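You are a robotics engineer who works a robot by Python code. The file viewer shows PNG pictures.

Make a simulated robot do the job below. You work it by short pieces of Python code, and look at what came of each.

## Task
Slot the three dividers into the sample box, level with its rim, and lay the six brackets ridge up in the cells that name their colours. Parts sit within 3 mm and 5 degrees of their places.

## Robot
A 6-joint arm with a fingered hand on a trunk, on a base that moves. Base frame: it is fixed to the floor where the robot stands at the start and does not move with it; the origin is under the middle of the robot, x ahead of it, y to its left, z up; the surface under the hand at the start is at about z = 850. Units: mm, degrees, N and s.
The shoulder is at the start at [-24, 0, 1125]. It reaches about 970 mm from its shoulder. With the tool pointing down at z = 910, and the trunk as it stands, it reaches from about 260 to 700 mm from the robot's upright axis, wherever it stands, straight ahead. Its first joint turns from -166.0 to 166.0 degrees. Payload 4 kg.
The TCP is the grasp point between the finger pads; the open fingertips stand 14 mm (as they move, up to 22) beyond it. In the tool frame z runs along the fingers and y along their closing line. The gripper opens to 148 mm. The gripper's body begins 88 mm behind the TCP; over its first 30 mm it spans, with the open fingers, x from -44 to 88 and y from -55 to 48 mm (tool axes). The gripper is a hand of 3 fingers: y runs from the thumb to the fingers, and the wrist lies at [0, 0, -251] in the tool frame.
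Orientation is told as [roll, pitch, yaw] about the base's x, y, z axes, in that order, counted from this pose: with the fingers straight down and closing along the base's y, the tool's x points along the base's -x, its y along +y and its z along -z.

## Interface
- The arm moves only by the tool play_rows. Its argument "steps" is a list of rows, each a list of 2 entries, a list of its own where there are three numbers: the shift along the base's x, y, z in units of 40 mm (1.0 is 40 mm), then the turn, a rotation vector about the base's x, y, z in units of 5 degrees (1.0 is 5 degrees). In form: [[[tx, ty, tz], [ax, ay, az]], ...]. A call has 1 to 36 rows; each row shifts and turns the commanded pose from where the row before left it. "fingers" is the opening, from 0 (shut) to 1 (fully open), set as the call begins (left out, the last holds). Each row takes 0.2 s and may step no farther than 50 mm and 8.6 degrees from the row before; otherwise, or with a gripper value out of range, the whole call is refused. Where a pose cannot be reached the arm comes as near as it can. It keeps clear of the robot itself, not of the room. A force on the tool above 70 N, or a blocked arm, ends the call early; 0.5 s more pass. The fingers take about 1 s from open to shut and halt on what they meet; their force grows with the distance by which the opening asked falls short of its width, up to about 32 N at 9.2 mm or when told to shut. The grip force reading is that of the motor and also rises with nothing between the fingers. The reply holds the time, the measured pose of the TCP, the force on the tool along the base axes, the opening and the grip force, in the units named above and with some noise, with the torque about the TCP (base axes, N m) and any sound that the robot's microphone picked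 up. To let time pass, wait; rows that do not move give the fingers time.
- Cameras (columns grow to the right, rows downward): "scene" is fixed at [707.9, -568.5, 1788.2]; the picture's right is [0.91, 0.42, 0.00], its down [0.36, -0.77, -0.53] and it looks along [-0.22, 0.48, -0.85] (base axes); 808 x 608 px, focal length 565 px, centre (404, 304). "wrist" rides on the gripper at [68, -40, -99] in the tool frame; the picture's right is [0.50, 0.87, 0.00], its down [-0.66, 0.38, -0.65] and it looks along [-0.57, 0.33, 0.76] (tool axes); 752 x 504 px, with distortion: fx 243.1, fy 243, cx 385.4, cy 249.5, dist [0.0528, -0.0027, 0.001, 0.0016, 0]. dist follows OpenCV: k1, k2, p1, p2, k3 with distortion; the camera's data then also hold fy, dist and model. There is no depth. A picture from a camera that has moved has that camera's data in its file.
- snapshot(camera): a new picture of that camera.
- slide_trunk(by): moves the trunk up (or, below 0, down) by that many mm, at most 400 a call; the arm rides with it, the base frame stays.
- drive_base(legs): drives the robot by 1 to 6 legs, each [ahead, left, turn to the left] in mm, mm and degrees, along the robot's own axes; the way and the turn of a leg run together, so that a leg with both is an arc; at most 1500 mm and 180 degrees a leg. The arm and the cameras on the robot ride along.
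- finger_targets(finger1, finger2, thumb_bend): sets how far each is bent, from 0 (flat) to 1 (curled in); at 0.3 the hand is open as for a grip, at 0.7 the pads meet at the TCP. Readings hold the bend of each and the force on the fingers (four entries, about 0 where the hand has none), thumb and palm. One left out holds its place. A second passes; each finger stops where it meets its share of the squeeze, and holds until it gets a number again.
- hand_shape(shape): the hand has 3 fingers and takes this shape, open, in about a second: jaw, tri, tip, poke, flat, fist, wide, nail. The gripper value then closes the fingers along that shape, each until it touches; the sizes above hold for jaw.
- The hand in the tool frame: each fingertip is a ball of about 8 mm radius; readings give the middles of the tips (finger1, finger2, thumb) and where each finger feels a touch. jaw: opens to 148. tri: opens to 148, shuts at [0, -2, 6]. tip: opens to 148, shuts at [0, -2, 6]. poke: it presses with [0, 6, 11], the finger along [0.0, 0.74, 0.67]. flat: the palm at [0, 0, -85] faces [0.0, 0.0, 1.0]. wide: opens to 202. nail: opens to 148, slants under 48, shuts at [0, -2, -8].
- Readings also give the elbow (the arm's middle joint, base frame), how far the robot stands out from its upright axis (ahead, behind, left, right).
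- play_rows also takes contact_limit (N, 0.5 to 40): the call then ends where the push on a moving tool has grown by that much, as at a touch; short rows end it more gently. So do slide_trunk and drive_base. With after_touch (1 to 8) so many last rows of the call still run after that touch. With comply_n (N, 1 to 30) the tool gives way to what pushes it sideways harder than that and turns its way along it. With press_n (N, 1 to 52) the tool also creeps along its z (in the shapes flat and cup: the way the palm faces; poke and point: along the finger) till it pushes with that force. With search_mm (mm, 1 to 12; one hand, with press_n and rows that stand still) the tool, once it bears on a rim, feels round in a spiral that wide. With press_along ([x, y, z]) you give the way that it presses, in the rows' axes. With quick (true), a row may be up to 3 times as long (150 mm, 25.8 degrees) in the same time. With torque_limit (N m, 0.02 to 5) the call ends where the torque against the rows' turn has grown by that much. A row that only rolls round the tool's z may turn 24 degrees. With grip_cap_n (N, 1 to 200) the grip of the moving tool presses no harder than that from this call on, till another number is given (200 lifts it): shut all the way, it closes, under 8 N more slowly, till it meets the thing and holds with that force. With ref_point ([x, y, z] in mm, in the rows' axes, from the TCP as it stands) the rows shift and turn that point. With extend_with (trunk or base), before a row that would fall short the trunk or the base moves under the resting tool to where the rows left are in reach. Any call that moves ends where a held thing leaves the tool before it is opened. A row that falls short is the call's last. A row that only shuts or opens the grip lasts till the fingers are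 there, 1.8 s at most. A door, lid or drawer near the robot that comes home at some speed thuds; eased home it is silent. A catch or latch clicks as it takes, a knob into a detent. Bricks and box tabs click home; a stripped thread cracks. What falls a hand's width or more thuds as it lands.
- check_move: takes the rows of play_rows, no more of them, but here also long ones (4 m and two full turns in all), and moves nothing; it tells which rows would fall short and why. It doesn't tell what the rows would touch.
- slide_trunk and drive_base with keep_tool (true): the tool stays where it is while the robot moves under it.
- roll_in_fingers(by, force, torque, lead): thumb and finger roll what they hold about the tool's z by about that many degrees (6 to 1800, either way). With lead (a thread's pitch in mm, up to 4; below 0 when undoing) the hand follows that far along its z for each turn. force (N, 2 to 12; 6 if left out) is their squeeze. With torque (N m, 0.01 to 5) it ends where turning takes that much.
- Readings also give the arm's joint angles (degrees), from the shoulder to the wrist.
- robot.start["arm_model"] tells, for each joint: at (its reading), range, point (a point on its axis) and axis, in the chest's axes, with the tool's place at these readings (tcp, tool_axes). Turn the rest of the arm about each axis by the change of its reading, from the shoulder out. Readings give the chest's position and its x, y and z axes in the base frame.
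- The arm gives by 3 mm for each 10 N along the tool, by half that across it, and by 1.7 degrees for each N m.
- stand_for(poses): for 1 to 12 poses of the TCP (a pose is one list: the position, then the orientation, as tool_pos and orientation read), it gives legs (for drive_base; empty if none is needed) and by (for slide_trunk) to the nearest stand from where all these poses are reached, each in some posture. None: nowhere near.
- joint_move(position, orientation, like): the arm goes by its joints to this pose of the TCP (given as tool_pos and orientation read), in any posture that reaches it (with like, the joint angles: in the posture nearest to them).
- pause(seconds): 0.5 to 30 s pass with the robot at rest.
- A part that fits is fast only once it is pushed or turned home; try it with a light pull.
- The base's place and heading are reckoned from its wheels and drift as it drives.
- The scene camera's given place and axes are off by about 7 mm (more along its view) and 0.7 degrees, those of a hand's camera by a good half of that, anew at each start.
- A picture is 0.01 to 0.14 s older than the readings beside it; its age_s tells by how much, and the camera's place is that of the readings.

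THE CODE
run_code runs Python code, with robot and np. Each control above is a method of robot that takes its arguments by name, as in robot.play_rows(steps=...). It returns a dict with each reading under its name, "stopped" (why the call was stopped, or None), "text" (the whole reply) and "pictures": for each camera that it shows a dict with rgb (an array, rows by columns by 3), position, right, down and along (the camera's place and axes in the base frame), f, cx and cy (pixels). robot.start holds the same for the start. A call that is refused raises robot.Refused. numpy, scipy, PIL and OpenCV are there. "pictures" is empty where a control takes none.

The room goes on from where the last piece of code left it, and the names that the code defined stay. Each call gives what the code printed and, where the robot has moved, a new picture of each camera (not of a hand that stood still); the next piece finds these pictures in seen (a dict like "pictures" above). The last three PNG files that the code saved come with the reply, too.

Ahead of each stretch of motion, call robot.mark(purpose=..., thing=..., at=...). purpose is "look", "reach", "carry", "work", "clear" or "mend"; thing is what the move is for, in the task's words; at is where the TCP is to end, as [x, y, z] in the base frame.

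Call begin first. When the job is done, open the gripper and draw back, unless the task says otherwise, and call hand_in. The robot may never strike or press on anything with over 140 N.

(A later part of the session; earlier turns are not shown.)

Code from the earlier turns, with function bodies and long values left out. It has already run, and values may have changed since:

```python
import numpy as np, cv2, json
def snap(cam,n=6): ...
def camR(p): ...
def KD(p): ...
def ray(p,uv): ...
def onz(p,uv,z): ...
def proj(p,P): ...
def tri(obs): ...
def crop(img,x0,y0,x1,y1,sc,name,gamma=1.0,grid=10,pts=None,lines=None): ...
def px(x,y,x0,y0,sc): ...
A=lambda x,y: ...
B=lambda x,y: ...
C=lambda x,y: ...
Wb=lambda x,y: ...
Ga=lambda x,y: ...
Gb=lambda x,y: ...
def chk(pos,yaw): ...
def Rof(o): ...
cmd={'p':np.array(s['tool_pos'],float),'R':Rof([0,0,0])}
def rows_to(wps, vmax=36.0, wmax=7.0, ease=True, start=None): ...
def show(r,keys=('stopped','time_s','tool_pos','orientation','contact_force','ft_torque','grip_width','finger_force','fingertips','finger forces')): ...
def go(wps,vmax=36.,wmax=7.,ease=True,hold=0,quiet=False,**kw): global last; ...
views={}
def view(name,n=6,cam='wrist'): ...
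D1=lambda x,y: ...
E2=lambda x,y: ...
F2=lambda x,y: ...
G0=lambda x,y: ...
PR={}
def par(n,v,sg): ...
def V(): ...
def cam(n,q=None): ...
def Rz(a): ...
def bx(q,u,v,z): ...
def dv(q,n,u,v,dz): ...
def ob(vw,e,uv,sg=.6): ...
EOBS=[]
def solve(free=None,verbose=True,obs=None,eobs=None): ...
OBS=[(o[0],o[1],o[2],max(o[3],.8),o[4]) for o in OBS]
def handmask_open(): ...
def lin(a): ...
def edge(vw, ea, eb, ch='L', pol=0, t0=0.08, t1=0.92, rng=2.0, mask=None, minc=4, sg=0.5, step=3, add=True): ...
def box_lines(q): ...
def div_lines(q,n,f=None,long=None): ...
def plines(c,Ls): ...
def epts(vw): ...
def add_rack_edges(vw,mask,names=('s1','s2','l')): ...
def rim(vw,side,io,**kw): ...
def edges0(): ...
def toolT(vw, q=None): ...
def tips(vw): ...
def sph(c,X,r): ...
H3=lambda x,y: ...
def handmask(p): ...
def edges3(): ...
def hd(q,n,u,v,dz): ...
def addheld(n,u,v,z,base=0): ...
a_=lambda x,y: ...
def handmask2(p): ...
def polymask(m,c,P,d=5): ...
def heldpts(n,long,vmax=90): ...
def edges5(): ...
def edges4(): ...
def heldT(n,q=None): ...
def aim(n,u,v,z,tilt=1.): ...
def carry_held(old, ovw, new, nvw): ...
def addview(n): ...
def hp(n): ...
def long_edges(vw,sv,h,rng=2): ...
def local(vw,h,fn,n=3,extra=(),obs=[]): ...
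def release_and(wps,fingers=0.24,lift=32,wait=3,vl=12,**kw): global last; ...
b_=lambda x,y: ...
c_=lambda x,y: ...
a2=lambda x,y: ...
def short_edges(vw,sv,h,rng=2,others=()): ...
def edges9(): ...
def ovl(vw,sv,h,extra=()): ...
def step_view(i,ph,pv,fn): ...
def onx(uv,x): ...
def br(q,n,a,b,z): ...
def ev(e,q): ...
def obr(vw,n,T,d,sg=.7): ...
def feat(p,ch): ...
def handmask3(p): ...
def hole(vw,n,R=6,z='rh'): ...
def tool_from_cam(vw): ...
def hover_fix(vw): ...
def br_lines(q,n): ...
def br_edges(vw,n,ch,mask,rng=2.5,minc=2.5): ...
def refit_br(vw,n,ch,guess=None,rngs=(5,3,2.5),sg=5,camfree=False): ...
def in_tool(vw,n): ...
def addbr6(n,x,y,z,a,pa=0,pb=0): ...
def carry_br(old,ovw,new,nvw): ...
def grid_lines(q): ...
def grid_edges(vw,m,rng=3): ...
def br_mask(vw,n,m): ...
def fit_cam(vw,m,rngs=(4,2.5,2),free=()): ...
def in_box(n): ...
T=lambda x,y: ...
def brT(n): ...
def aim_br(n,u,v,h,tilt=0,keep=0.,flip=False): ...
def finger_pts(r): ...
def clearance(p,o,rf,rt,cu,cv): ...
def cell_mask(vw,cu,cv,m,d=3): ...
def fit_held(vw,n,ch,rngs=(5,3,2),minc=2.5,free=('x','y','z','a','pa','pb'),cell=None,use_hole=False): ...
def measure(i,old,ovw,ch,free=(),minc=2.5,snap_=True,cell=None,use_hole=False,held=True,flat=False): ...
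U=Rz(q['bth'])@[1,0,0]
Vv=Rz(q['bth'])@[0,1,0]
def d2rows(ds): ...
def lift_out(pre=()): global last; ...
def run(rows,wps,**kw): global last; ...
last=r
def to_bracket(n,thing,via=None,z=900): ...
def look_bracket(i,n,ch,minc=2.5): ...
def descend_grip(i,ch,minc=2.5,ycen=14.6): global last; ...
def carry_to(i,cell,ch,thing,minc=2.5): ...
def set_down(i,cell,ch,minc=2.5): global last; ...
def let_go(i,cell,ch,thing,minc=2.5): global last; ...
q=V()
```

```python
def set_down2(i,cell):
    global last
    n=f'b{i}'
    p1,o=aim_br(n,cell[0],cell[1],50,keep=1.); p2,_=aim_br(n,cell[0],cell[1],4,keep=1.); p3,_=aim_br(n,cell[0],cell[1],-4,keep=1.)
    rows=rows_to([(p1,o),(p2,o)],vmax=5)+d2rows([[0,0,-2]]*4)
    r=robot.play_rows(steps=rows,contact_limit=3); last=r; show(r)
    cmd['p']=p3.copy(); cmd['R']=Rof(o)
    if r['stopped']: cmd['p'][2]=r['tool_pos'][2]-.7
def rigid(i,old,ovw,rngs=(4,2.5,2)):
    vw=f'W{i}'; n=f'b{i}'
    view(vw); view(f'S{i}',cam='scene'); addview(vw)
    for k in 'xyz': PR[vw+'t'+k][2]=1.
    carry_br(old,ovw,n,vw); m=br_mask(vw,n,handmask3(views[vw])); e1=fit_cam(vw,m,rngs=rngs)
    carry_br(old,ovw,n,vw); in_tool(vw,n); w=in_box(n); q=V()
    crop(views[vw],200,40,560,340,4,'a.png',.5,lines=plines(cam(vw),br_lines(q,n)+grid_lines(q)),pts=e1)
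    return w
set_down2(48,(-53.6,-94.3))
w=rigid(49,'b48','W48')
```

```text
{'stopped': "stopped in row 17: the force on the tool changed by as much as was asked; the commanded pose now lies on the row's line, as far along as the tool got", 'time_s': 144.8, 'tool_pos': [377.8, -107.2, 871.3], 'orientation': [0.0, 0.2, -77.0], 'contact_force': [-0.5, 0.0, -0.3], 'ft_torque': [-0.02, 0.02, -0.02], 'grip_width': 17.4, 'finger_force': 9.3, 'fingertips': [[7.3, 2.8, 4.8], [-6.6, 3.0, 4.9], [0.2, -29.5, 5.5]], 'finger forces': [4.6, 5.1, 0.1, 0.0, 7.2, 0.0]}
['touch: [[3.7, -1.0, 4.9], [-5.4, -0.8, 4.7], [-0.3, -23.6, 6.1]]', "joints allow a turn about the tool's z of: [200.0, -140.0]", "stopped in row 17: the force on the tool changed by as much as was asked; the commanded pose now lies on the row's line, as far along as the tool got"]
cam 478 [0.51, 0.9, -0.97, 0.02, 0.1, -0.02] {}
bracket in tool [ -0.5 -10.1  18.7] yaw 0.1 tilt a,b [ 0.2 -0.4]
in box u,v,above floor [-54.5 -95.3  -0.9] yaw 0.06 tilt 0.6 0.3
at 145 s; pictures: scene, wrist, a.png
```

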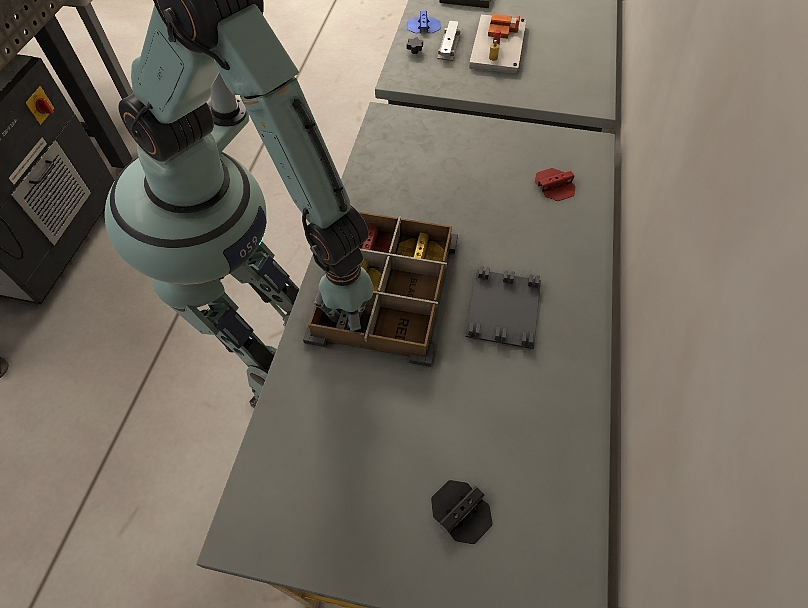

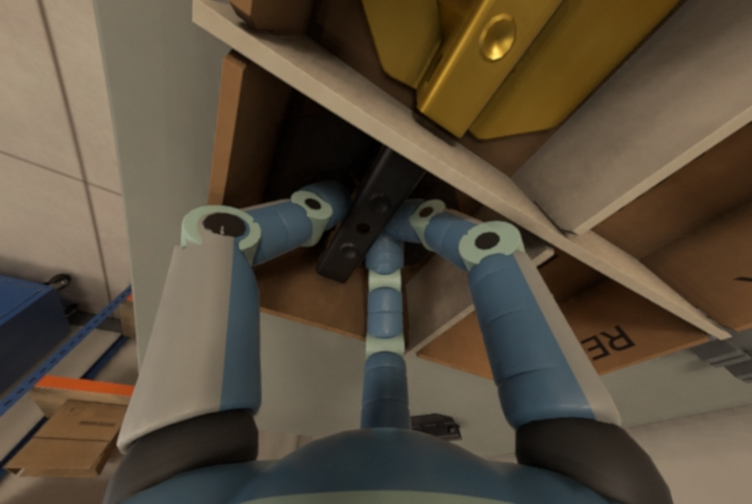

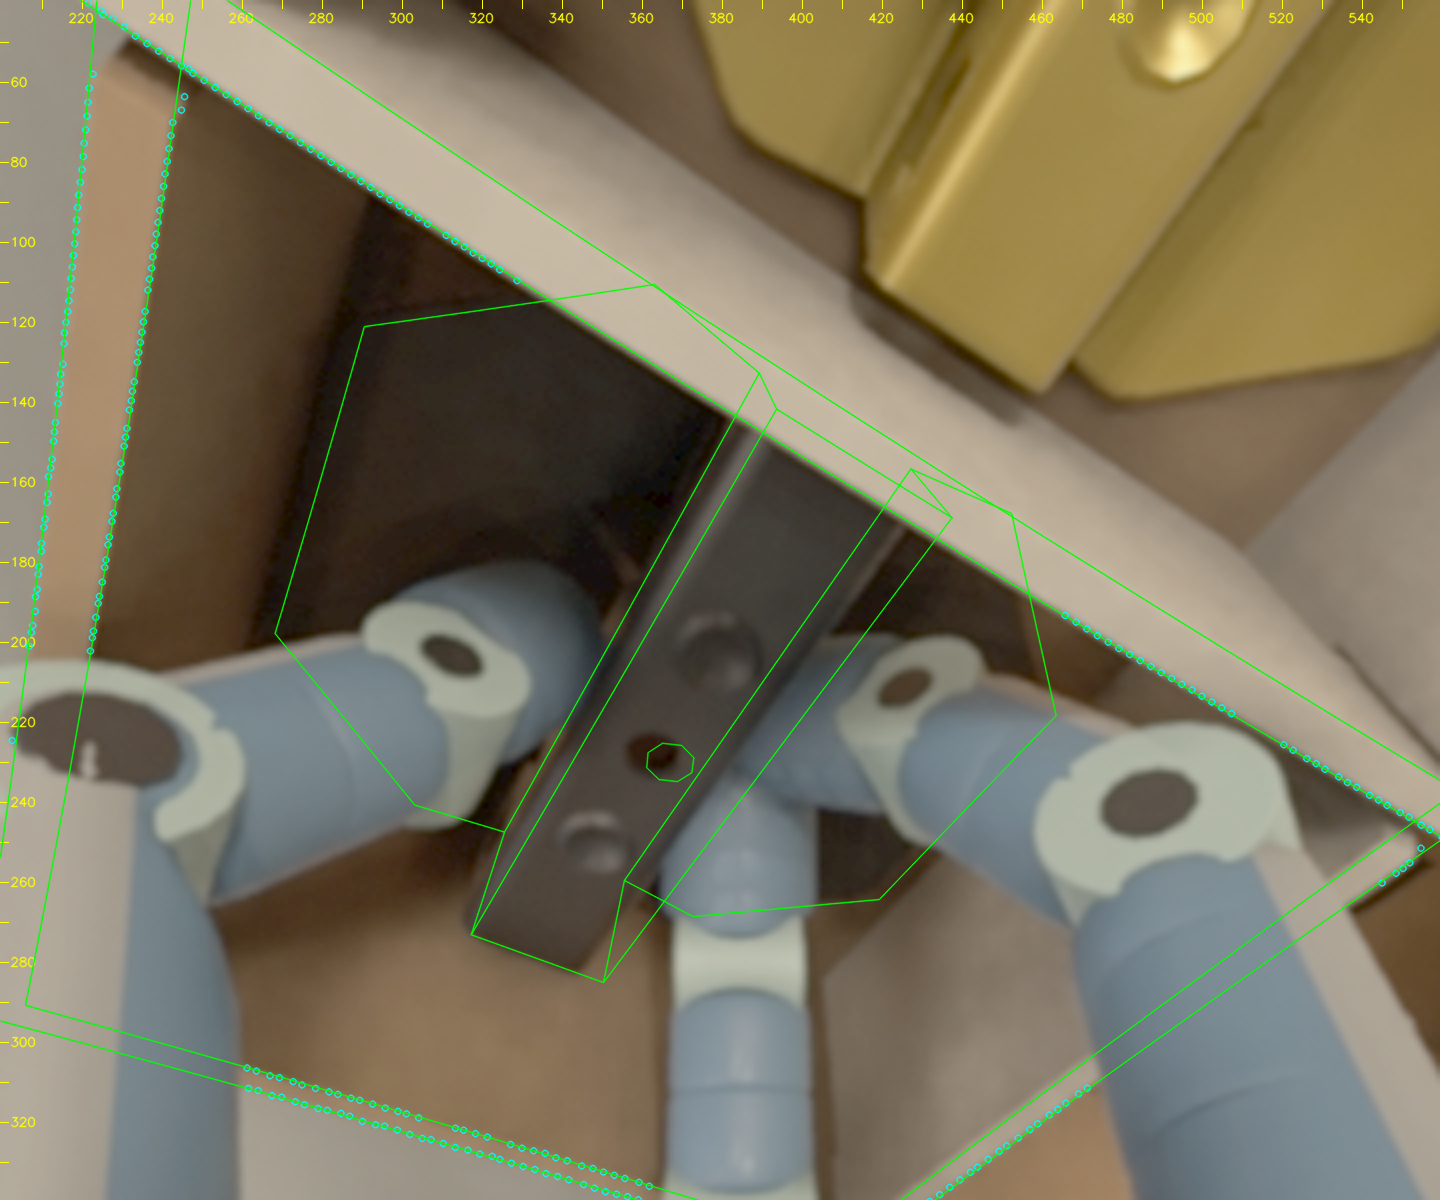

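```python
crop(views['W49'],300,170,420,300,10,'a.png',.4)
crop(views['W48'],300,170,420,300,10,'b.png',.5)
```

```text
at 145 s; pictures: a.png, b.png
```

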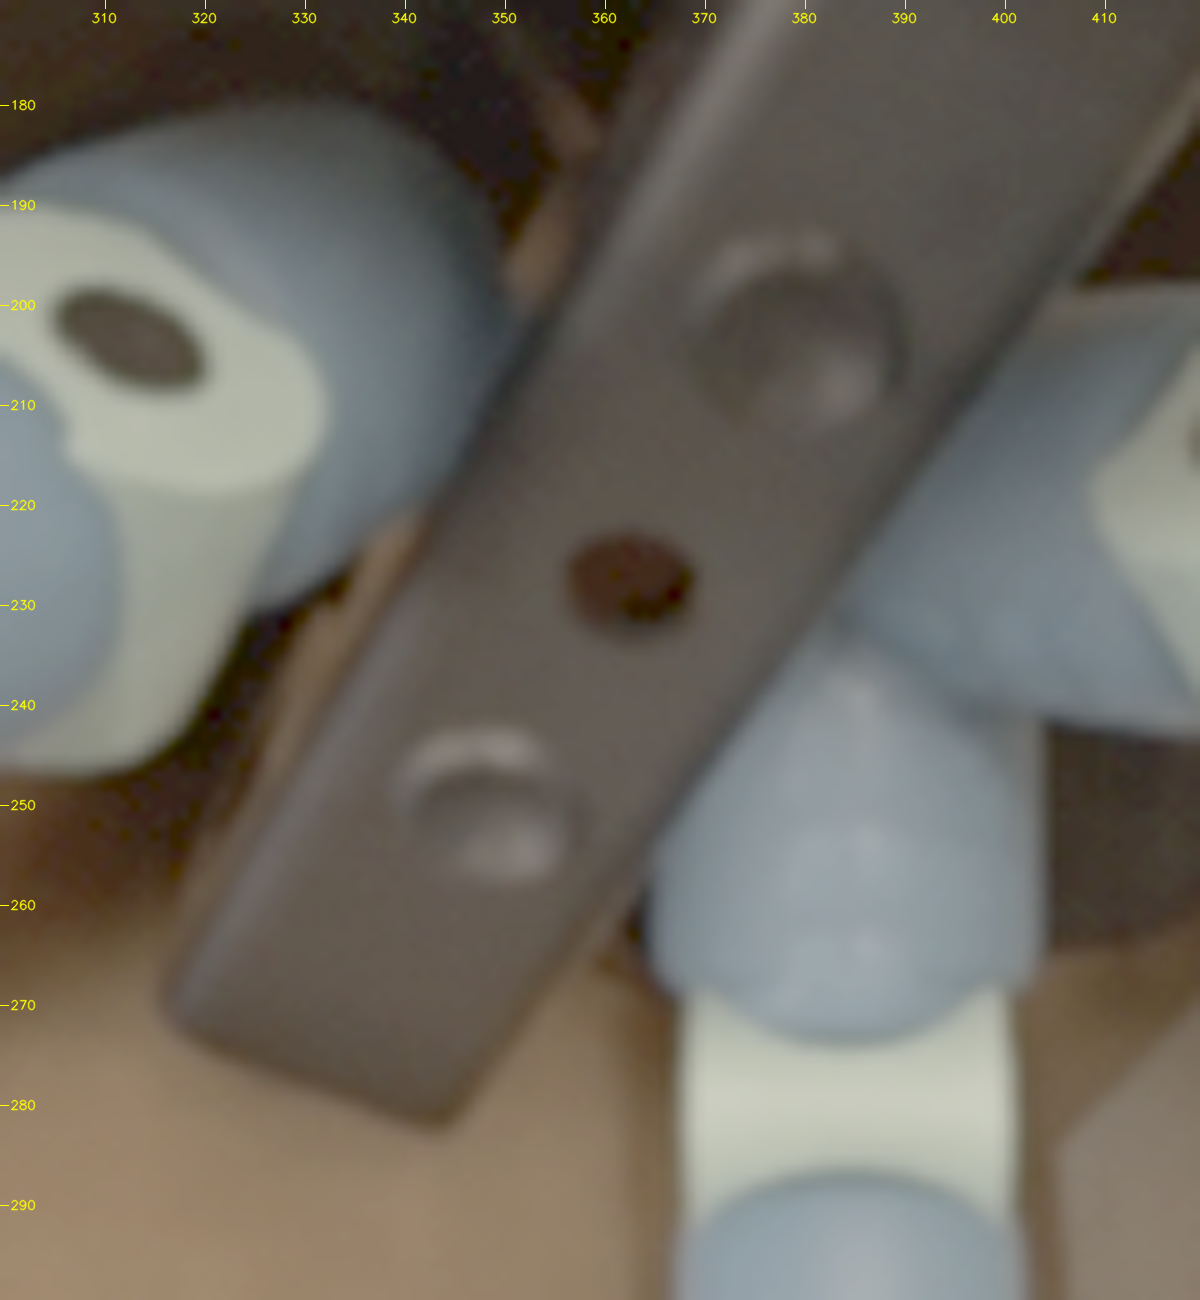

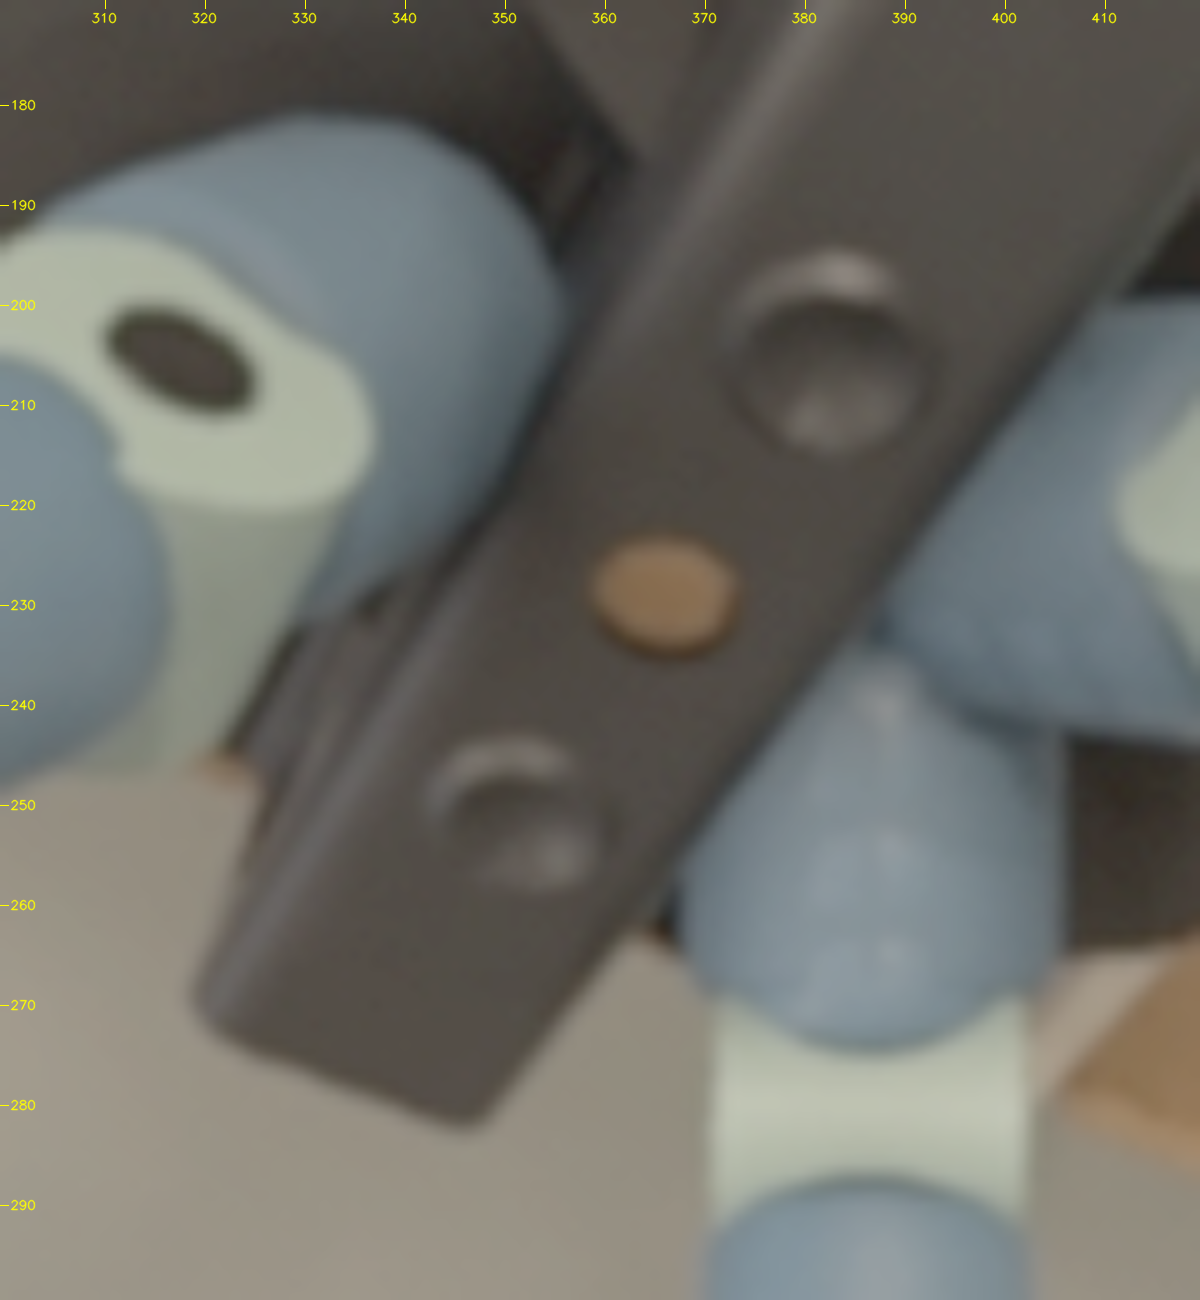

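```python
def from_hole(vw,n,uv,z=None):
    q=V(); z=q['zf'] if z is None else z
    for k,v,sg in(('z',z,.7),('pa',0,.5),('pb',0,.5)): PR[n+k]=[v,v,sg]
    ob(vw,f"br('{n}',0,0,rh)",uv,.4); o_=[OBS.pop()]; EOBS.clear(); solve(free=[n+'x',n+'y'],obs=o_,verbose=False)
    in_tool(vw,n); w=in_box(n); q=V()
    crop(views[vw],200,40,560,340,4,'a.png',.4,lines=plines(cam(vw),br_lines(q,n)+grid_lines(q)))
    return w
print(hole('W49','b49',R=9))
w=from_hole('W49','b49',(362.6,228.3))
```

```text
[363.6 228.4]
bracket in tool [ -0.2 -12.6  17.8] yaw 0.1 tilt a,b [-0.1  0.2]
in box u,v,above floor [-57. -95.   0.] yaw 0.06 tilt 0 0
at 145 s; pictures: a.png
```

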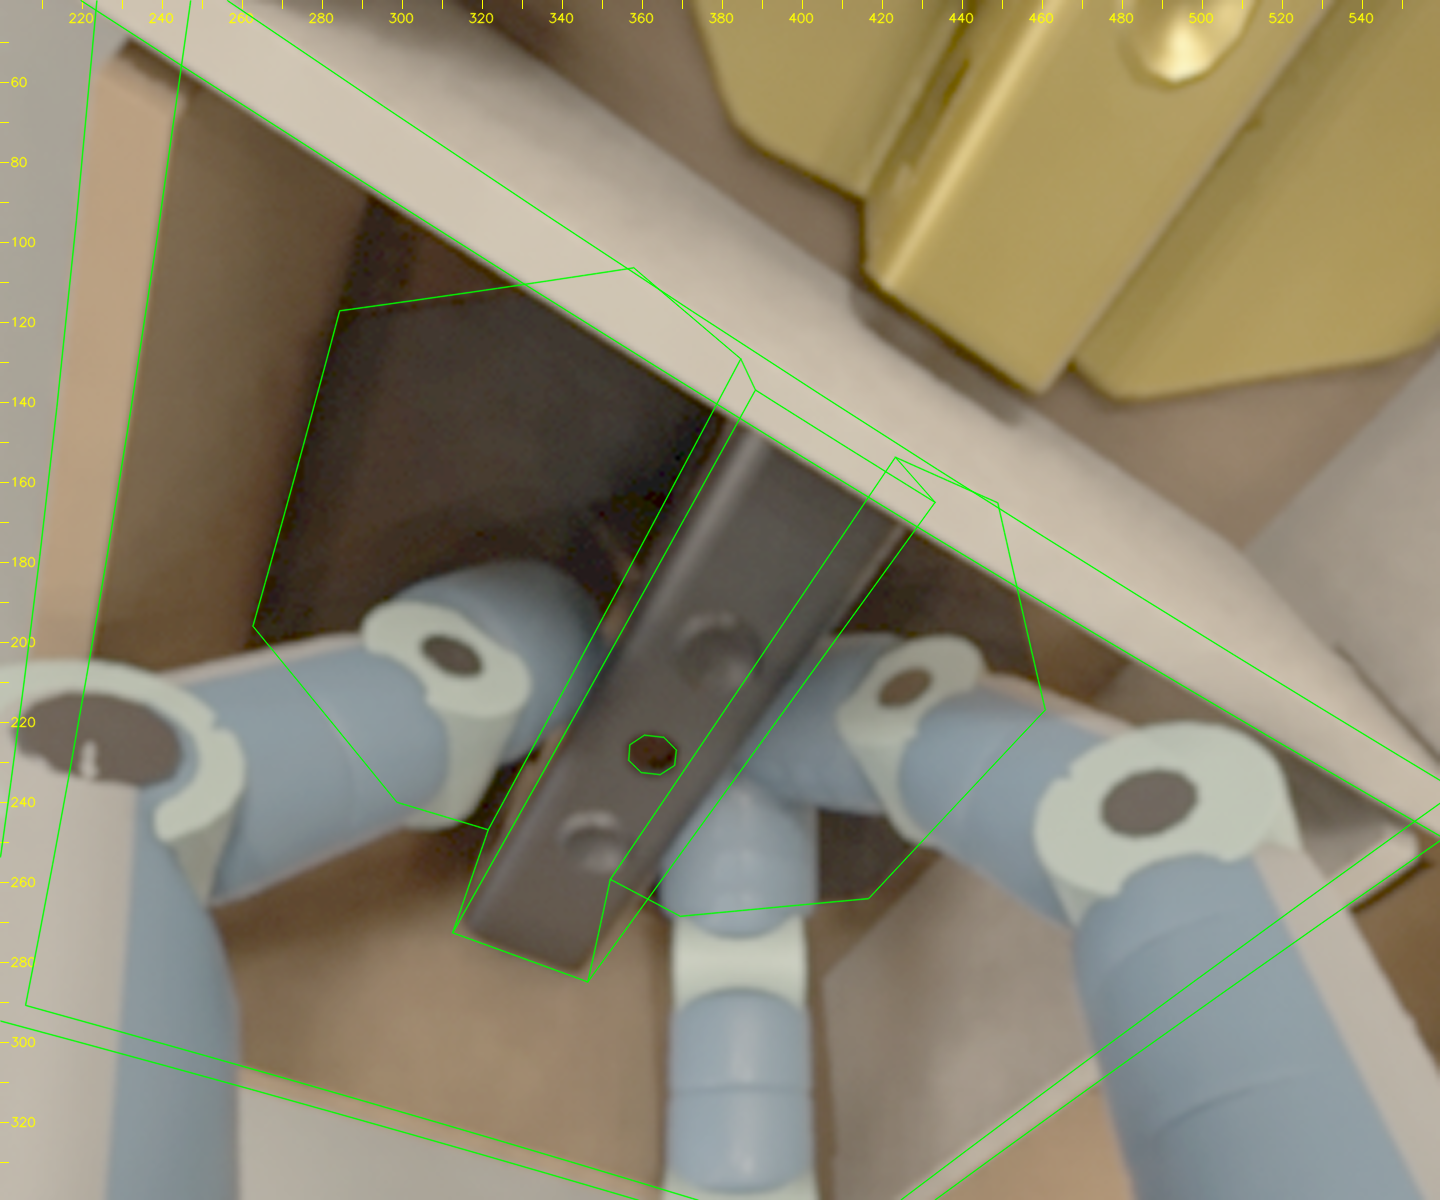

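```python
d=3.2*U+1.0*Vv
r=robot.play_rows(steps=d2rows([d/2,d/2]),contact_limit=5); last=r; show(r); cmd['p']=cmd['p']+d
w=rigid(50,'b49','W49')
w=from_hole('W50','b50',hole('W50','b50',R=9)-[.8,0])
```

```text
{'stopped': None, 'time_s': 145.6, 'tool_pos': [381.8, -105.9, 870.8], 'orientation': [0.0, 0.2, -77.0], 'contact_force': [-0.8, -0.3, -0.2], 'ft_torque': [-0.04, 0.02, -0.01], 'grip_width': 17.2, 'finger_force': 9.3, 'fingertips': [[7.3, 2.8, 4.8], [-6.6, 3.0, 4.9], [-0.1, -28.4, 5.3]], 'finger forces': [5.2, 5.5, 0.1, 0.0, 8.3, 0.0]}
['touch: [[4.6, -0.1, 5.5], [-4.8, -1.1, 5.1], [0.3, -22.7, 5.9]]', "joints allow a turn about the tool's z of: [200.0, -140.0]"]
cam 470 [-0.33, 0.38, -0.93, 0.03, 0.08, -0.07] {}
bracket in tool [ -0.2 -12.6  17.8] yaw 0.1 tilt a,b [-0.1  0.2]
in box u,v,above floor [-54.3 -93.9  -0.1] yaw -0.02 tilt -0.0 -0.0
bracket in tool [  0.  -12.9  17.7] yaw 0.1 tilt a,b [-0.1  0.2]
in box u,v,above floor [-54.6 -93.6   0. ] yaw -0.02 tilt 0 0
at 146 s; pictures: scene, wrist, a.png
```

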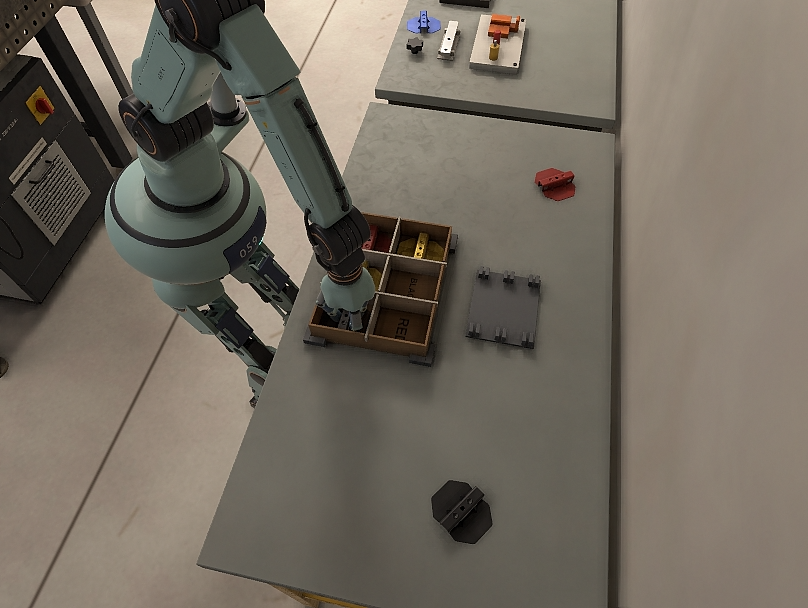

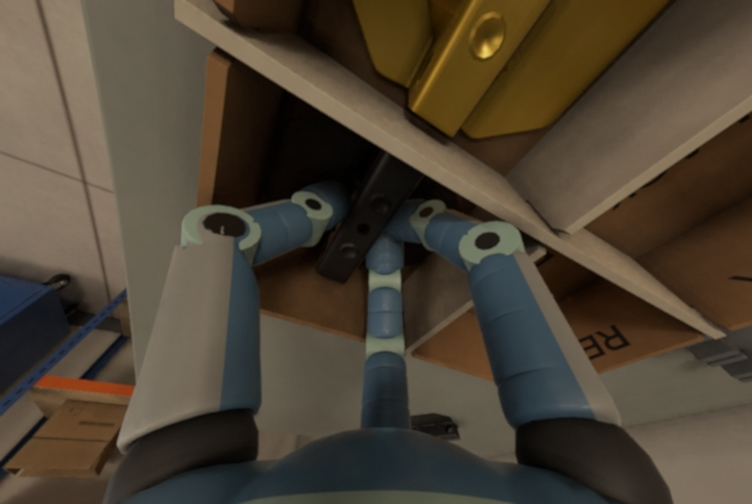

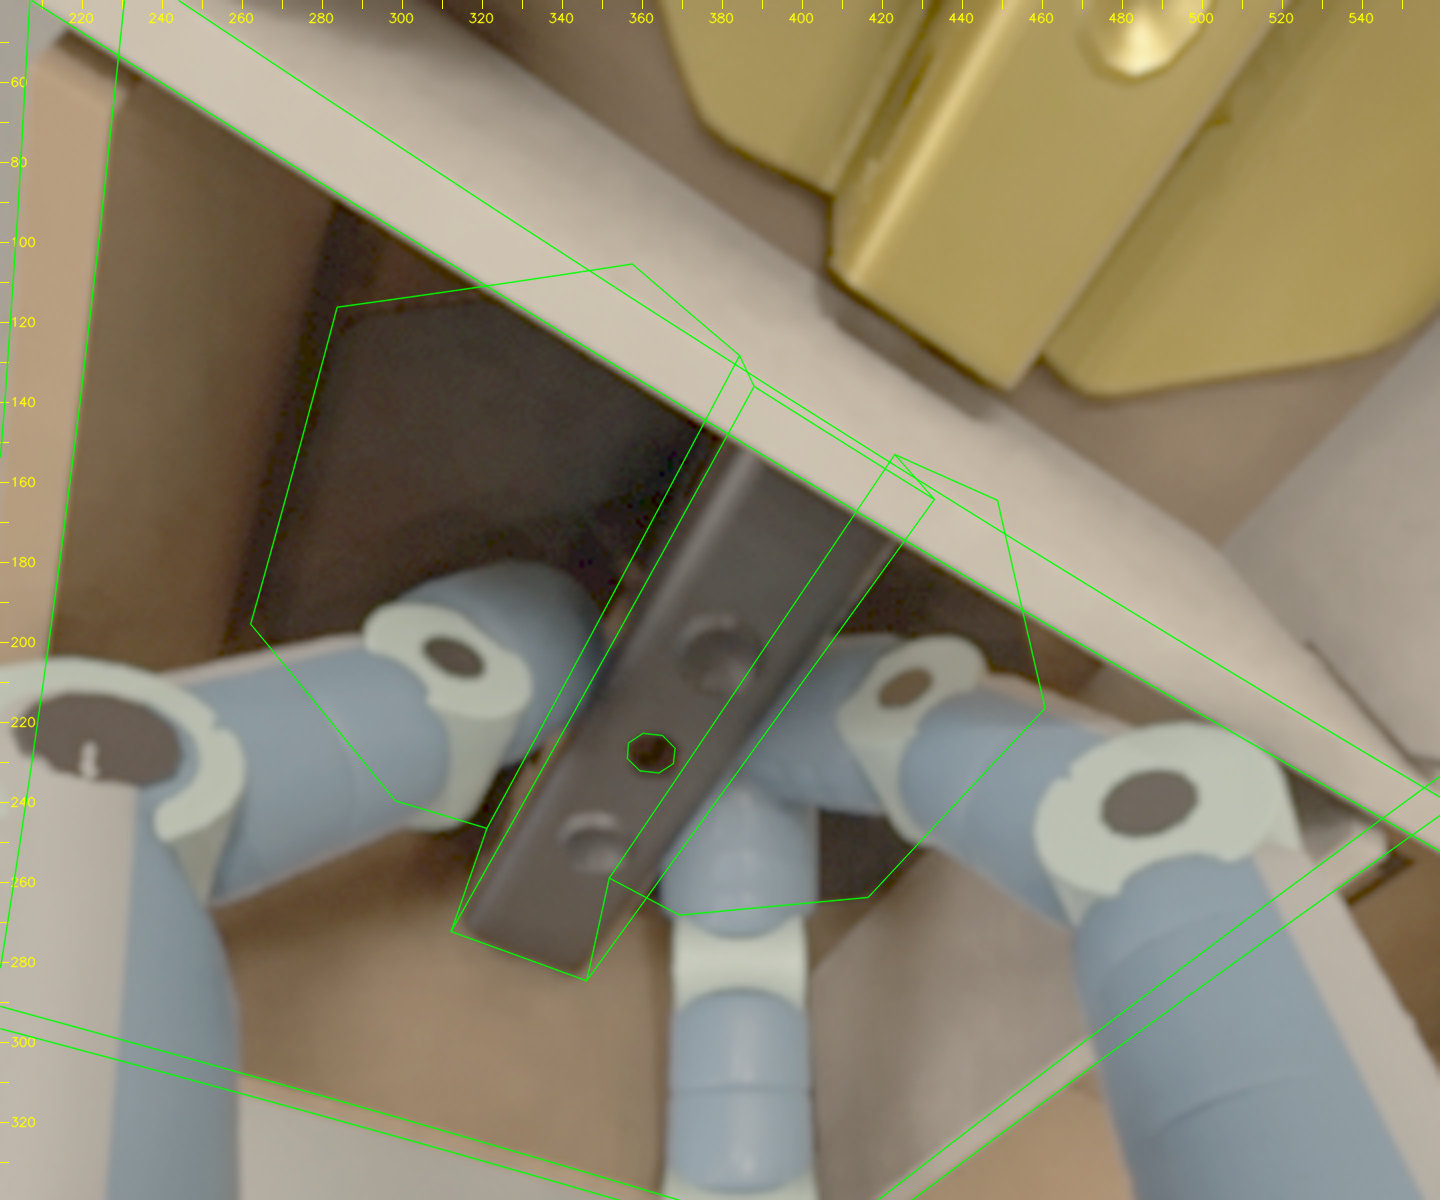

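```python
def let_go2(i,cell,thing):
    global last
    robot.mark(purpose='clear',thing=thing,at=(cmd['p']+[0,0,52]).tolist())
    r=robot.finger_targets(finger1=.685,finger2=.685,thumb_bend=.555); last=r; show(r)
    r=robot.play_rows(steps=lift_out()); last=r; show(r)
    vw=f'W{i+1}'; n=f'b{i+1}'; old=f'b{i}'
    view(vw); view(f'S{i+1}',cam='scene'); addview(vw)
    for k in 'xyz': PR[vw+'t'+k][2]=1.
    q=V(); addbr6(n,*[q[old+k] for k in('x','y','z','a','pa','pb')])
    fit_cam(vw,br_mask(vw,n,handmask3(views[vw])))
    h=hole(vw,n,R=7); print(h); w=from_hole(vw,n,h); hover_fix(vw)
    return w
w=let_go2(50,(-54,-94),'black bracket')
```

```text
{'stopped': None, 'time_s': 146.8, 'tool_pos': [380.8, -105.0, 870.3], 'orientation': [0.1, 0.2, -77.0], 'contact_force': [0.8, 0.5, 1.2], 'ft_torque': [-0.04, -0.01, 0.02], 'grip_width': 28.1, 'finger_force': 0.6, 'fingertips': [[10.3, 5.8, 5.2], [-9.8, 6.8, 6.4], [-0.7, -36.1, 6.4]], 'finger forces': [0.0, 0.9, 0.1, 0.1, 0.3, 0.0]}
['mean force: [-0.17, 0.05, 0.21]', 'touch: [-, [-9.3, 5.3, 14.2], -]']
{'stopped': None, 'time_s': 148.3, 'tool_pos': [383.1, -106.4, 923.6], 'orientation': [0.1, 0.2, -77.0], 'contact_force': [-0.3, -0.7, 0.0], 'ft_torque': [-0.01, -0.02, -0.02], 'grip_width': 28.1, 'finger_force': 0.0, 'fingertips': [[10.3, 5.8, 5.2], [-9.8, 6.8, 6.4], [-0.7, -36.1, 6.4]], 'finger forces': [0.0, 0.0, 0.0, 0.0, 0.0, 0.0]}
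["joints allow a turn about the tool's z of: [200.0, -140.0]"]
cam 459 [-0.24, 0.69, 0.13, -0.05, 0.02, -0.03] {}
[366.  178.5]
bracket in tool [  0.  -14.5  70. ] yaw 0.2 tilt a,b [0.  0.1]
in box u,v,above floor [-54.5 -93.6   0. ] yaw -0.02 tilt 0 0
offset [ 0.3 -0.2  1. ]
at 148 s; pictures: scene, wrist, a.png
```

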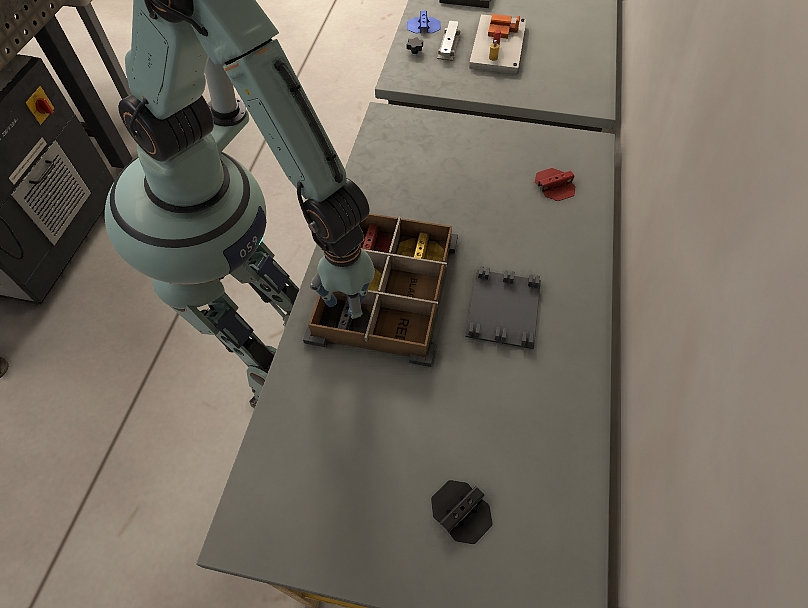

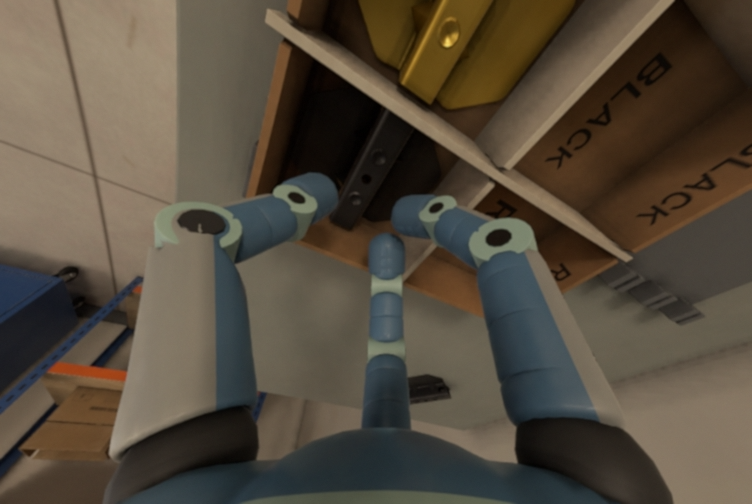

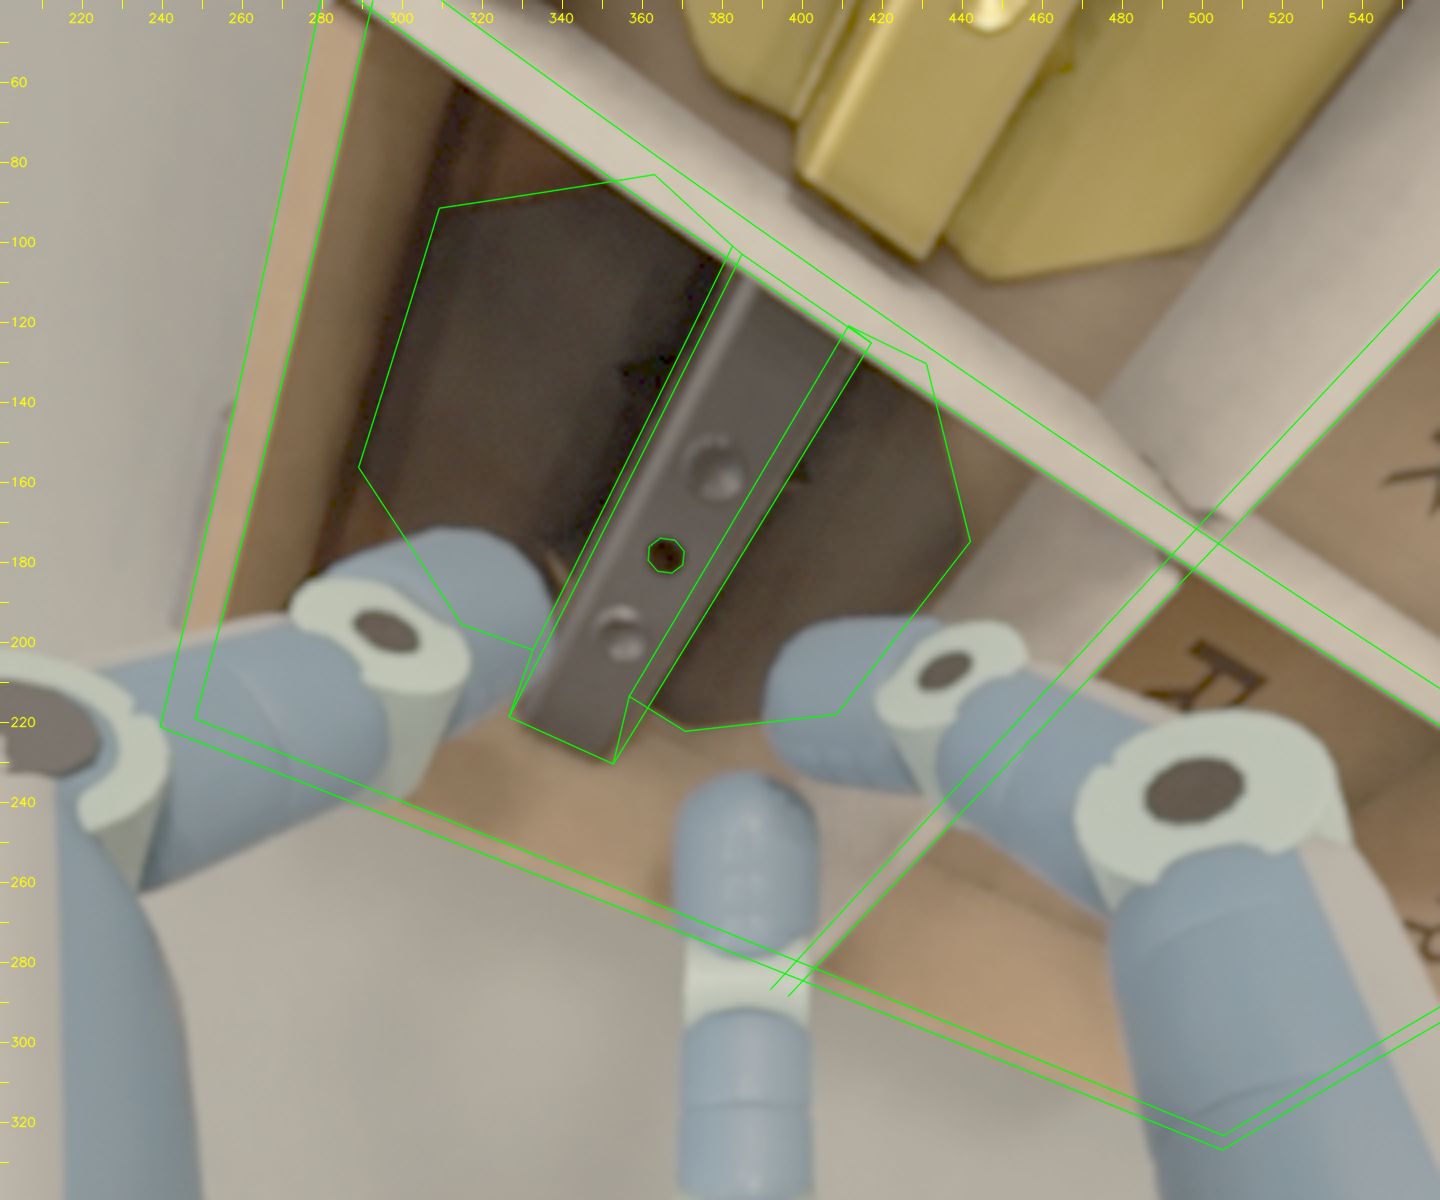

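```python
q=V()
def pick(n,z=869):
    g=br(q,n,15,0,0); return [float(g[0]),float(g[1]),z,0,0,float(q[n+'a']-90)]
def plc(u,v,z=873):
    g=bx(q,u+11,v,0); return [float(g[0]),float(g[1]),z,0,0,-77.]
print(pick('kR'),pick('rF'),plc(54,0),plc(54,-94))
for nm,ps in (('kR',[pick('kR'),pick('kR',930),plc(54,0),plc(54,0,935)]),('rF',[pick('rF'),pick('rF',930),plc(54,-94),plc(54,-94,935)]),('both',[pick('kR'),pick('kR',930),pick('rF'),pick('rF',930),plc(54,0),plc(54,-94)])):
    r=robot.stand_for(poses=ps); print(nm,r['text'] if isinstance(r,dict) and 'text' in r else r)
print(last['text'])
print({k:v for k,v in last.items() if k not in('text','pictures')})
```

```text
[715.2993490466014, -349.79025837144565, 869, 0, 0, -112.50000193816442] [641.5412470440879, 403.1509959472326, 869, 0, 0, -132.35003335703325] [463.8313091195336, 10.213273943530677, 873, 0, 0, -77.0] [484.8566489578056, -81.405147155532, 873, 0, 0, -77.0]
kR legs: [[225.0, -150.0, 0.0]]
by: -100.0
rF legs: [[150.0, 150.0, 0.0]]
by: -100.0
both legs: None
by: None
time_s: 148.3
tool_pos: [383.1, -106.4, 923.6]
orientation: [0.1, 0.2, -77.0]
contact_force: [-0.3, -0.7, 0.0]
ft_torque: [-0.01, -0.02, -0.02]
grip_width: 28.1
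finger_force: 0.0
shape: fingers
bend: [0.68, 0.68, 0.55]
finger forces: [0.0, 0.0, 0.0, 0.0, 0.0, 0.0]
fingertips: [[10.3, 5.8, 5.2], [-9.8, 6.8, 6.4], [-0.7, -36.1, 6.4]]
joint angles: [15.0, 19.1, 0.0, 120.7, 4.0, 33.0, -31.3]
elbow: [173.0, -39.6, 1442.4]
joints allow a turn about the tool's z of: [200.0, -140.0]
trunk travel left (down, up): [-275.0, 42.0]
robot x, y, heading: [-0.7, -2.7, -0.1]
stands out: [439.0, 278.0, 346.0, 260.0]
chest position: [-54.3, -0.1, 1129.4]
chest axes: [[0.9912, 0.0, -0.1323], [0.0, 1.0, 0.0], [0.1323, 0.0, 0.9912]]
{'stopped': None, 'time_s': 148.3, 'tool_pos': [383.1, -106.4, 923.6], 'orientation': [0.1, 0.2, -77.0], 'contact_force': [-0.3, -0.7, 0.0], 'ft_torque': [-0.01, -0.02, -0.02], 'grip_width': 28.1, 'finger_force': 0.0, 'shape': 'fingers', 'bend': [0.68, 0.68, 0.55], 'finger forces': [0.0, 0.0, 0.0, 0.0, 0.0, 0.0], 'fingertips': [[10.3, 5.8, 5.2], [-9.8, 6.8, 6.4], [-0.7, -36.1, 6.4]], 'joint angles': [15.0, 19.1, 0.0, 120.7, 4.0, 33.0, -31.3], 'elbow': [173.0, -39.6, 1442.4], "joints allow a turn about the tool's z of": [200.0, -140.0], 'trunk travel left (down, up)': [-275.0, 42.0], 'robot x, y, heading': [-0.7, -2.7, -0.1], 'stands out': [439.0, 278.0, 346.0, 260.0], 'chest position': [-54.3, -0.1, 1129.4], 'chest axes': [[0.9912, 0.0, -0.1323], [0.0, 1.0, 0.0], [0.1323, 0.0, 0.9912]]}
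at 148 s; pictures: scene, wrist
```

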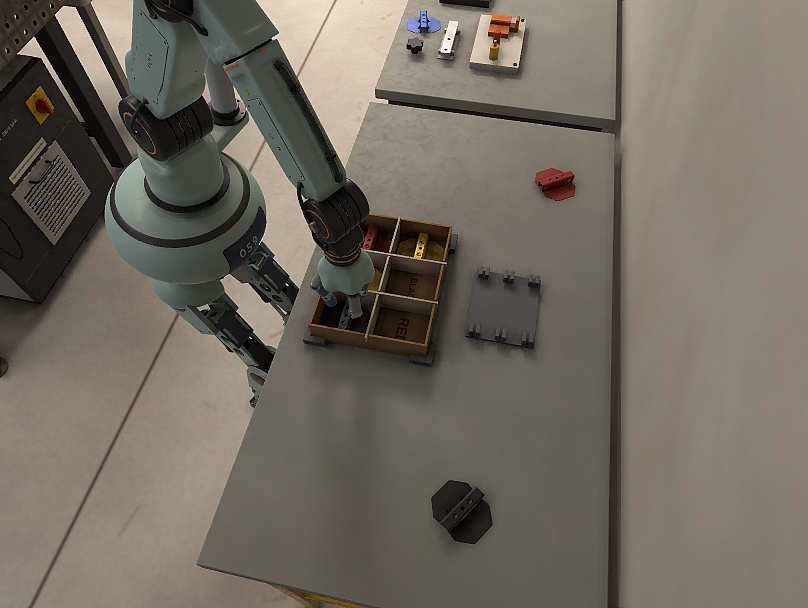

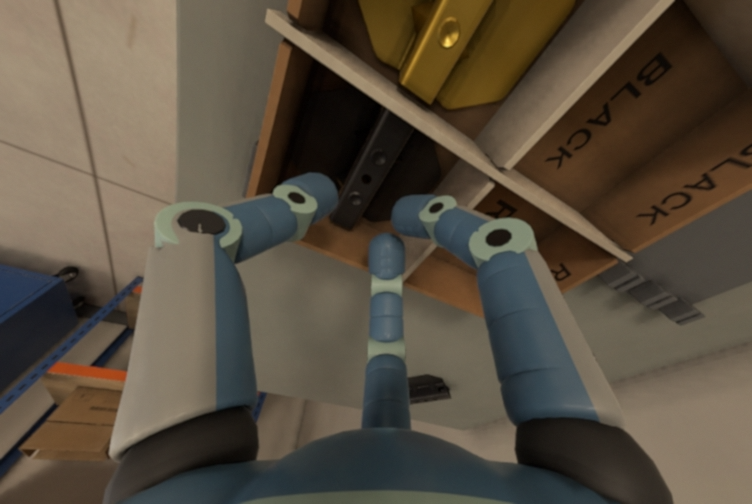

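```python
def chk(poses,p0=None,R0=None):
    p=np.array(cmd['p'] if p0 is None else p0,float); R=cmd['R'] if R0 is None else R0; rows=[]
    for P in poses:
        R2=Rof(P[3:]); rows.append([((np.array(P[:3])-p)/40).tolist(),((R2*R.inv()).as_rotvec(degrees=True)/5).tolist()]); p=np.array(P[:3],float); R=R2
    r=robot.check_move(steps=rows); return r['text']
for ang,yaw in((-15,-112.5),(22,-132.4)):
    for rad in(660,680,700,720):
        x,y=rad*np.cos(np.radians(ang)),rad*np.sin(np.radians(ang))
        print(ang,rad,chk([[x,y,930,0,0,yaw],[x,y,869,0,0,yaw]])[:330].replace('\n',' | '))
print(robot.start['arm_model'])
print(robot.start['text'])
```

```text
-15 660 every row is in reach | fingertips at the last pose, as now bent (base frame): [[646.0, -163.0, 863.0], [638.0, -182.0, 863.0], [603.0, -157.0, 863.0]]
-15 680 every row is in reach | fingertips at the last pose, as now bent (base frame): [[666.0, -168.0, 863.0], [658.0, -188.0, 863.0], [623.0, -162.0, 863.0]]
-15 700 every row is in reach | fingertips at the last pose, as now bent (base frame): [[685.0, -173.0, 863.0], [677.0, -193.0, 863.0], [642.0, -167.0, 863.0]]
-15 720 would fall short: row 1, 2 (row 1: the arm is stretched; short by 21.0 mm and 2.0 degrees; no clear posture reaches the last pose from here; it does with the base 100.0 mm ahead and 0.0 to the left; it does with the tool turned by [11.0, -28.0, 0.0] degrees about the base axes; with extend_with the robot looks for a place from w
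22 660 every row is in reach | fingertips at the last pose, as now bent (base frame): [[623.0, 251.0, 863.0], [609.0, 236.0, 863.0], [585.0, 272.0, 863.0]]
22 680 every row is in reach | fingertips at the last pose, as now bent (base frame): [[641.0, 259.0, 863.0], [627.0, 243.0, 863.0], [603.0, 279.0, 863.0]]
22 700 every row is in reach | fingertips at the last pose, as now bent (base frame): [[660.0, 266.0, 863.0], [646.0, 251.0, 863.0], [622.0, 286.0, 863.0]]
22 720 would fall short: row 1, 2 (row 1: the arm is stretched; short by 23.0 mm and 3.0 degrees; no clear posture reaches the last pose from here; it does with the base 100.0 mm ahead and 0.0 to the left; it does with the tool turned by [22.0, -20.0, 0.0] degrees about the base axes; with extend_with the robot looks for a place from w
{'at': [-4.62, -4.62, 0.0, 119.28, -0.72, 57.76, -85.03], 'range': [[-164.0, 164.0], [-84.0, 118.0], [0.0, 0.0], [2.0, 147.0], [-164.0, 164.0], [-115.0, 115.0], [-172.0, 172.0]], 'point': [[30.0, 0.0, -167.5], [30.0, 0.0, 0.0], [21.0, -0.7, 112.0], [37.7, 0.6, 376.2], [153.7, 10.0, 364.6], [366.6, 27.2, 266.6], [375.9, 27.2, 197.2]], 'axis': [[0.0, 0.0, -1.0], [-0.0806, 0.9967, 0.0], [0.0, 0.0, 0.0], [-0.0806, 0.9967, 0.0], [0.9058, 0.0733, -0.4173], [-0.0859, 0.9962, -0.0114], [0.1323, 0.0, -0.9912]], 'slides': [False, False, False, False, False, False, False], 'tcp': [399.8, 27.2, 18.1], 'tool_axes': [[-0.9912, 0.0, -0.1323], [0.0, 1.0, 0.0], [0.1323, 0.0, -0.9912]]}
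time_s: 0.0
tool_pos: [343.4, 27.7, 1094.6]
orientation: [0.1, 0.0, 0.0]
contact_force: [-0.8, 0.2, -0.6]
ft_torque: [-0.02, 0.03, 0.0]
grip_width: 147.8
finger_force: 0.1
shape: jaw
bend: [0.3, 0.3, 0.3]
finger forces: [0.0, 0.1, 0.0, 0.0, 0.1, 0.0]
fingertips: [[71.1, 41.9, 6.4], [-71.3, 40.1, 6.2], [-0.3, -81.4, 5.0]]
joint angles: [-4.6, -4.6, 0.0, 119.3, -0.7, 57.8, -85.0]
elbow: [35.1, 1.2, 1495.9]
trunk travel left (down, up): [-275.0, 42.0]
robot x, y, heading: [-0.7, -2.7, -0.1]
stands out: [427.0, 278.0, 346.0, 260.0]
chest position: [-54.4, -0.1, 1129.4]
chest axes: [[0.9912, 0.0, -0.1322], [0.0, 1.0, 0.0], [0.1322, 0.0, 0.9912]]
at 148 s; pictures: scene, wrist
```

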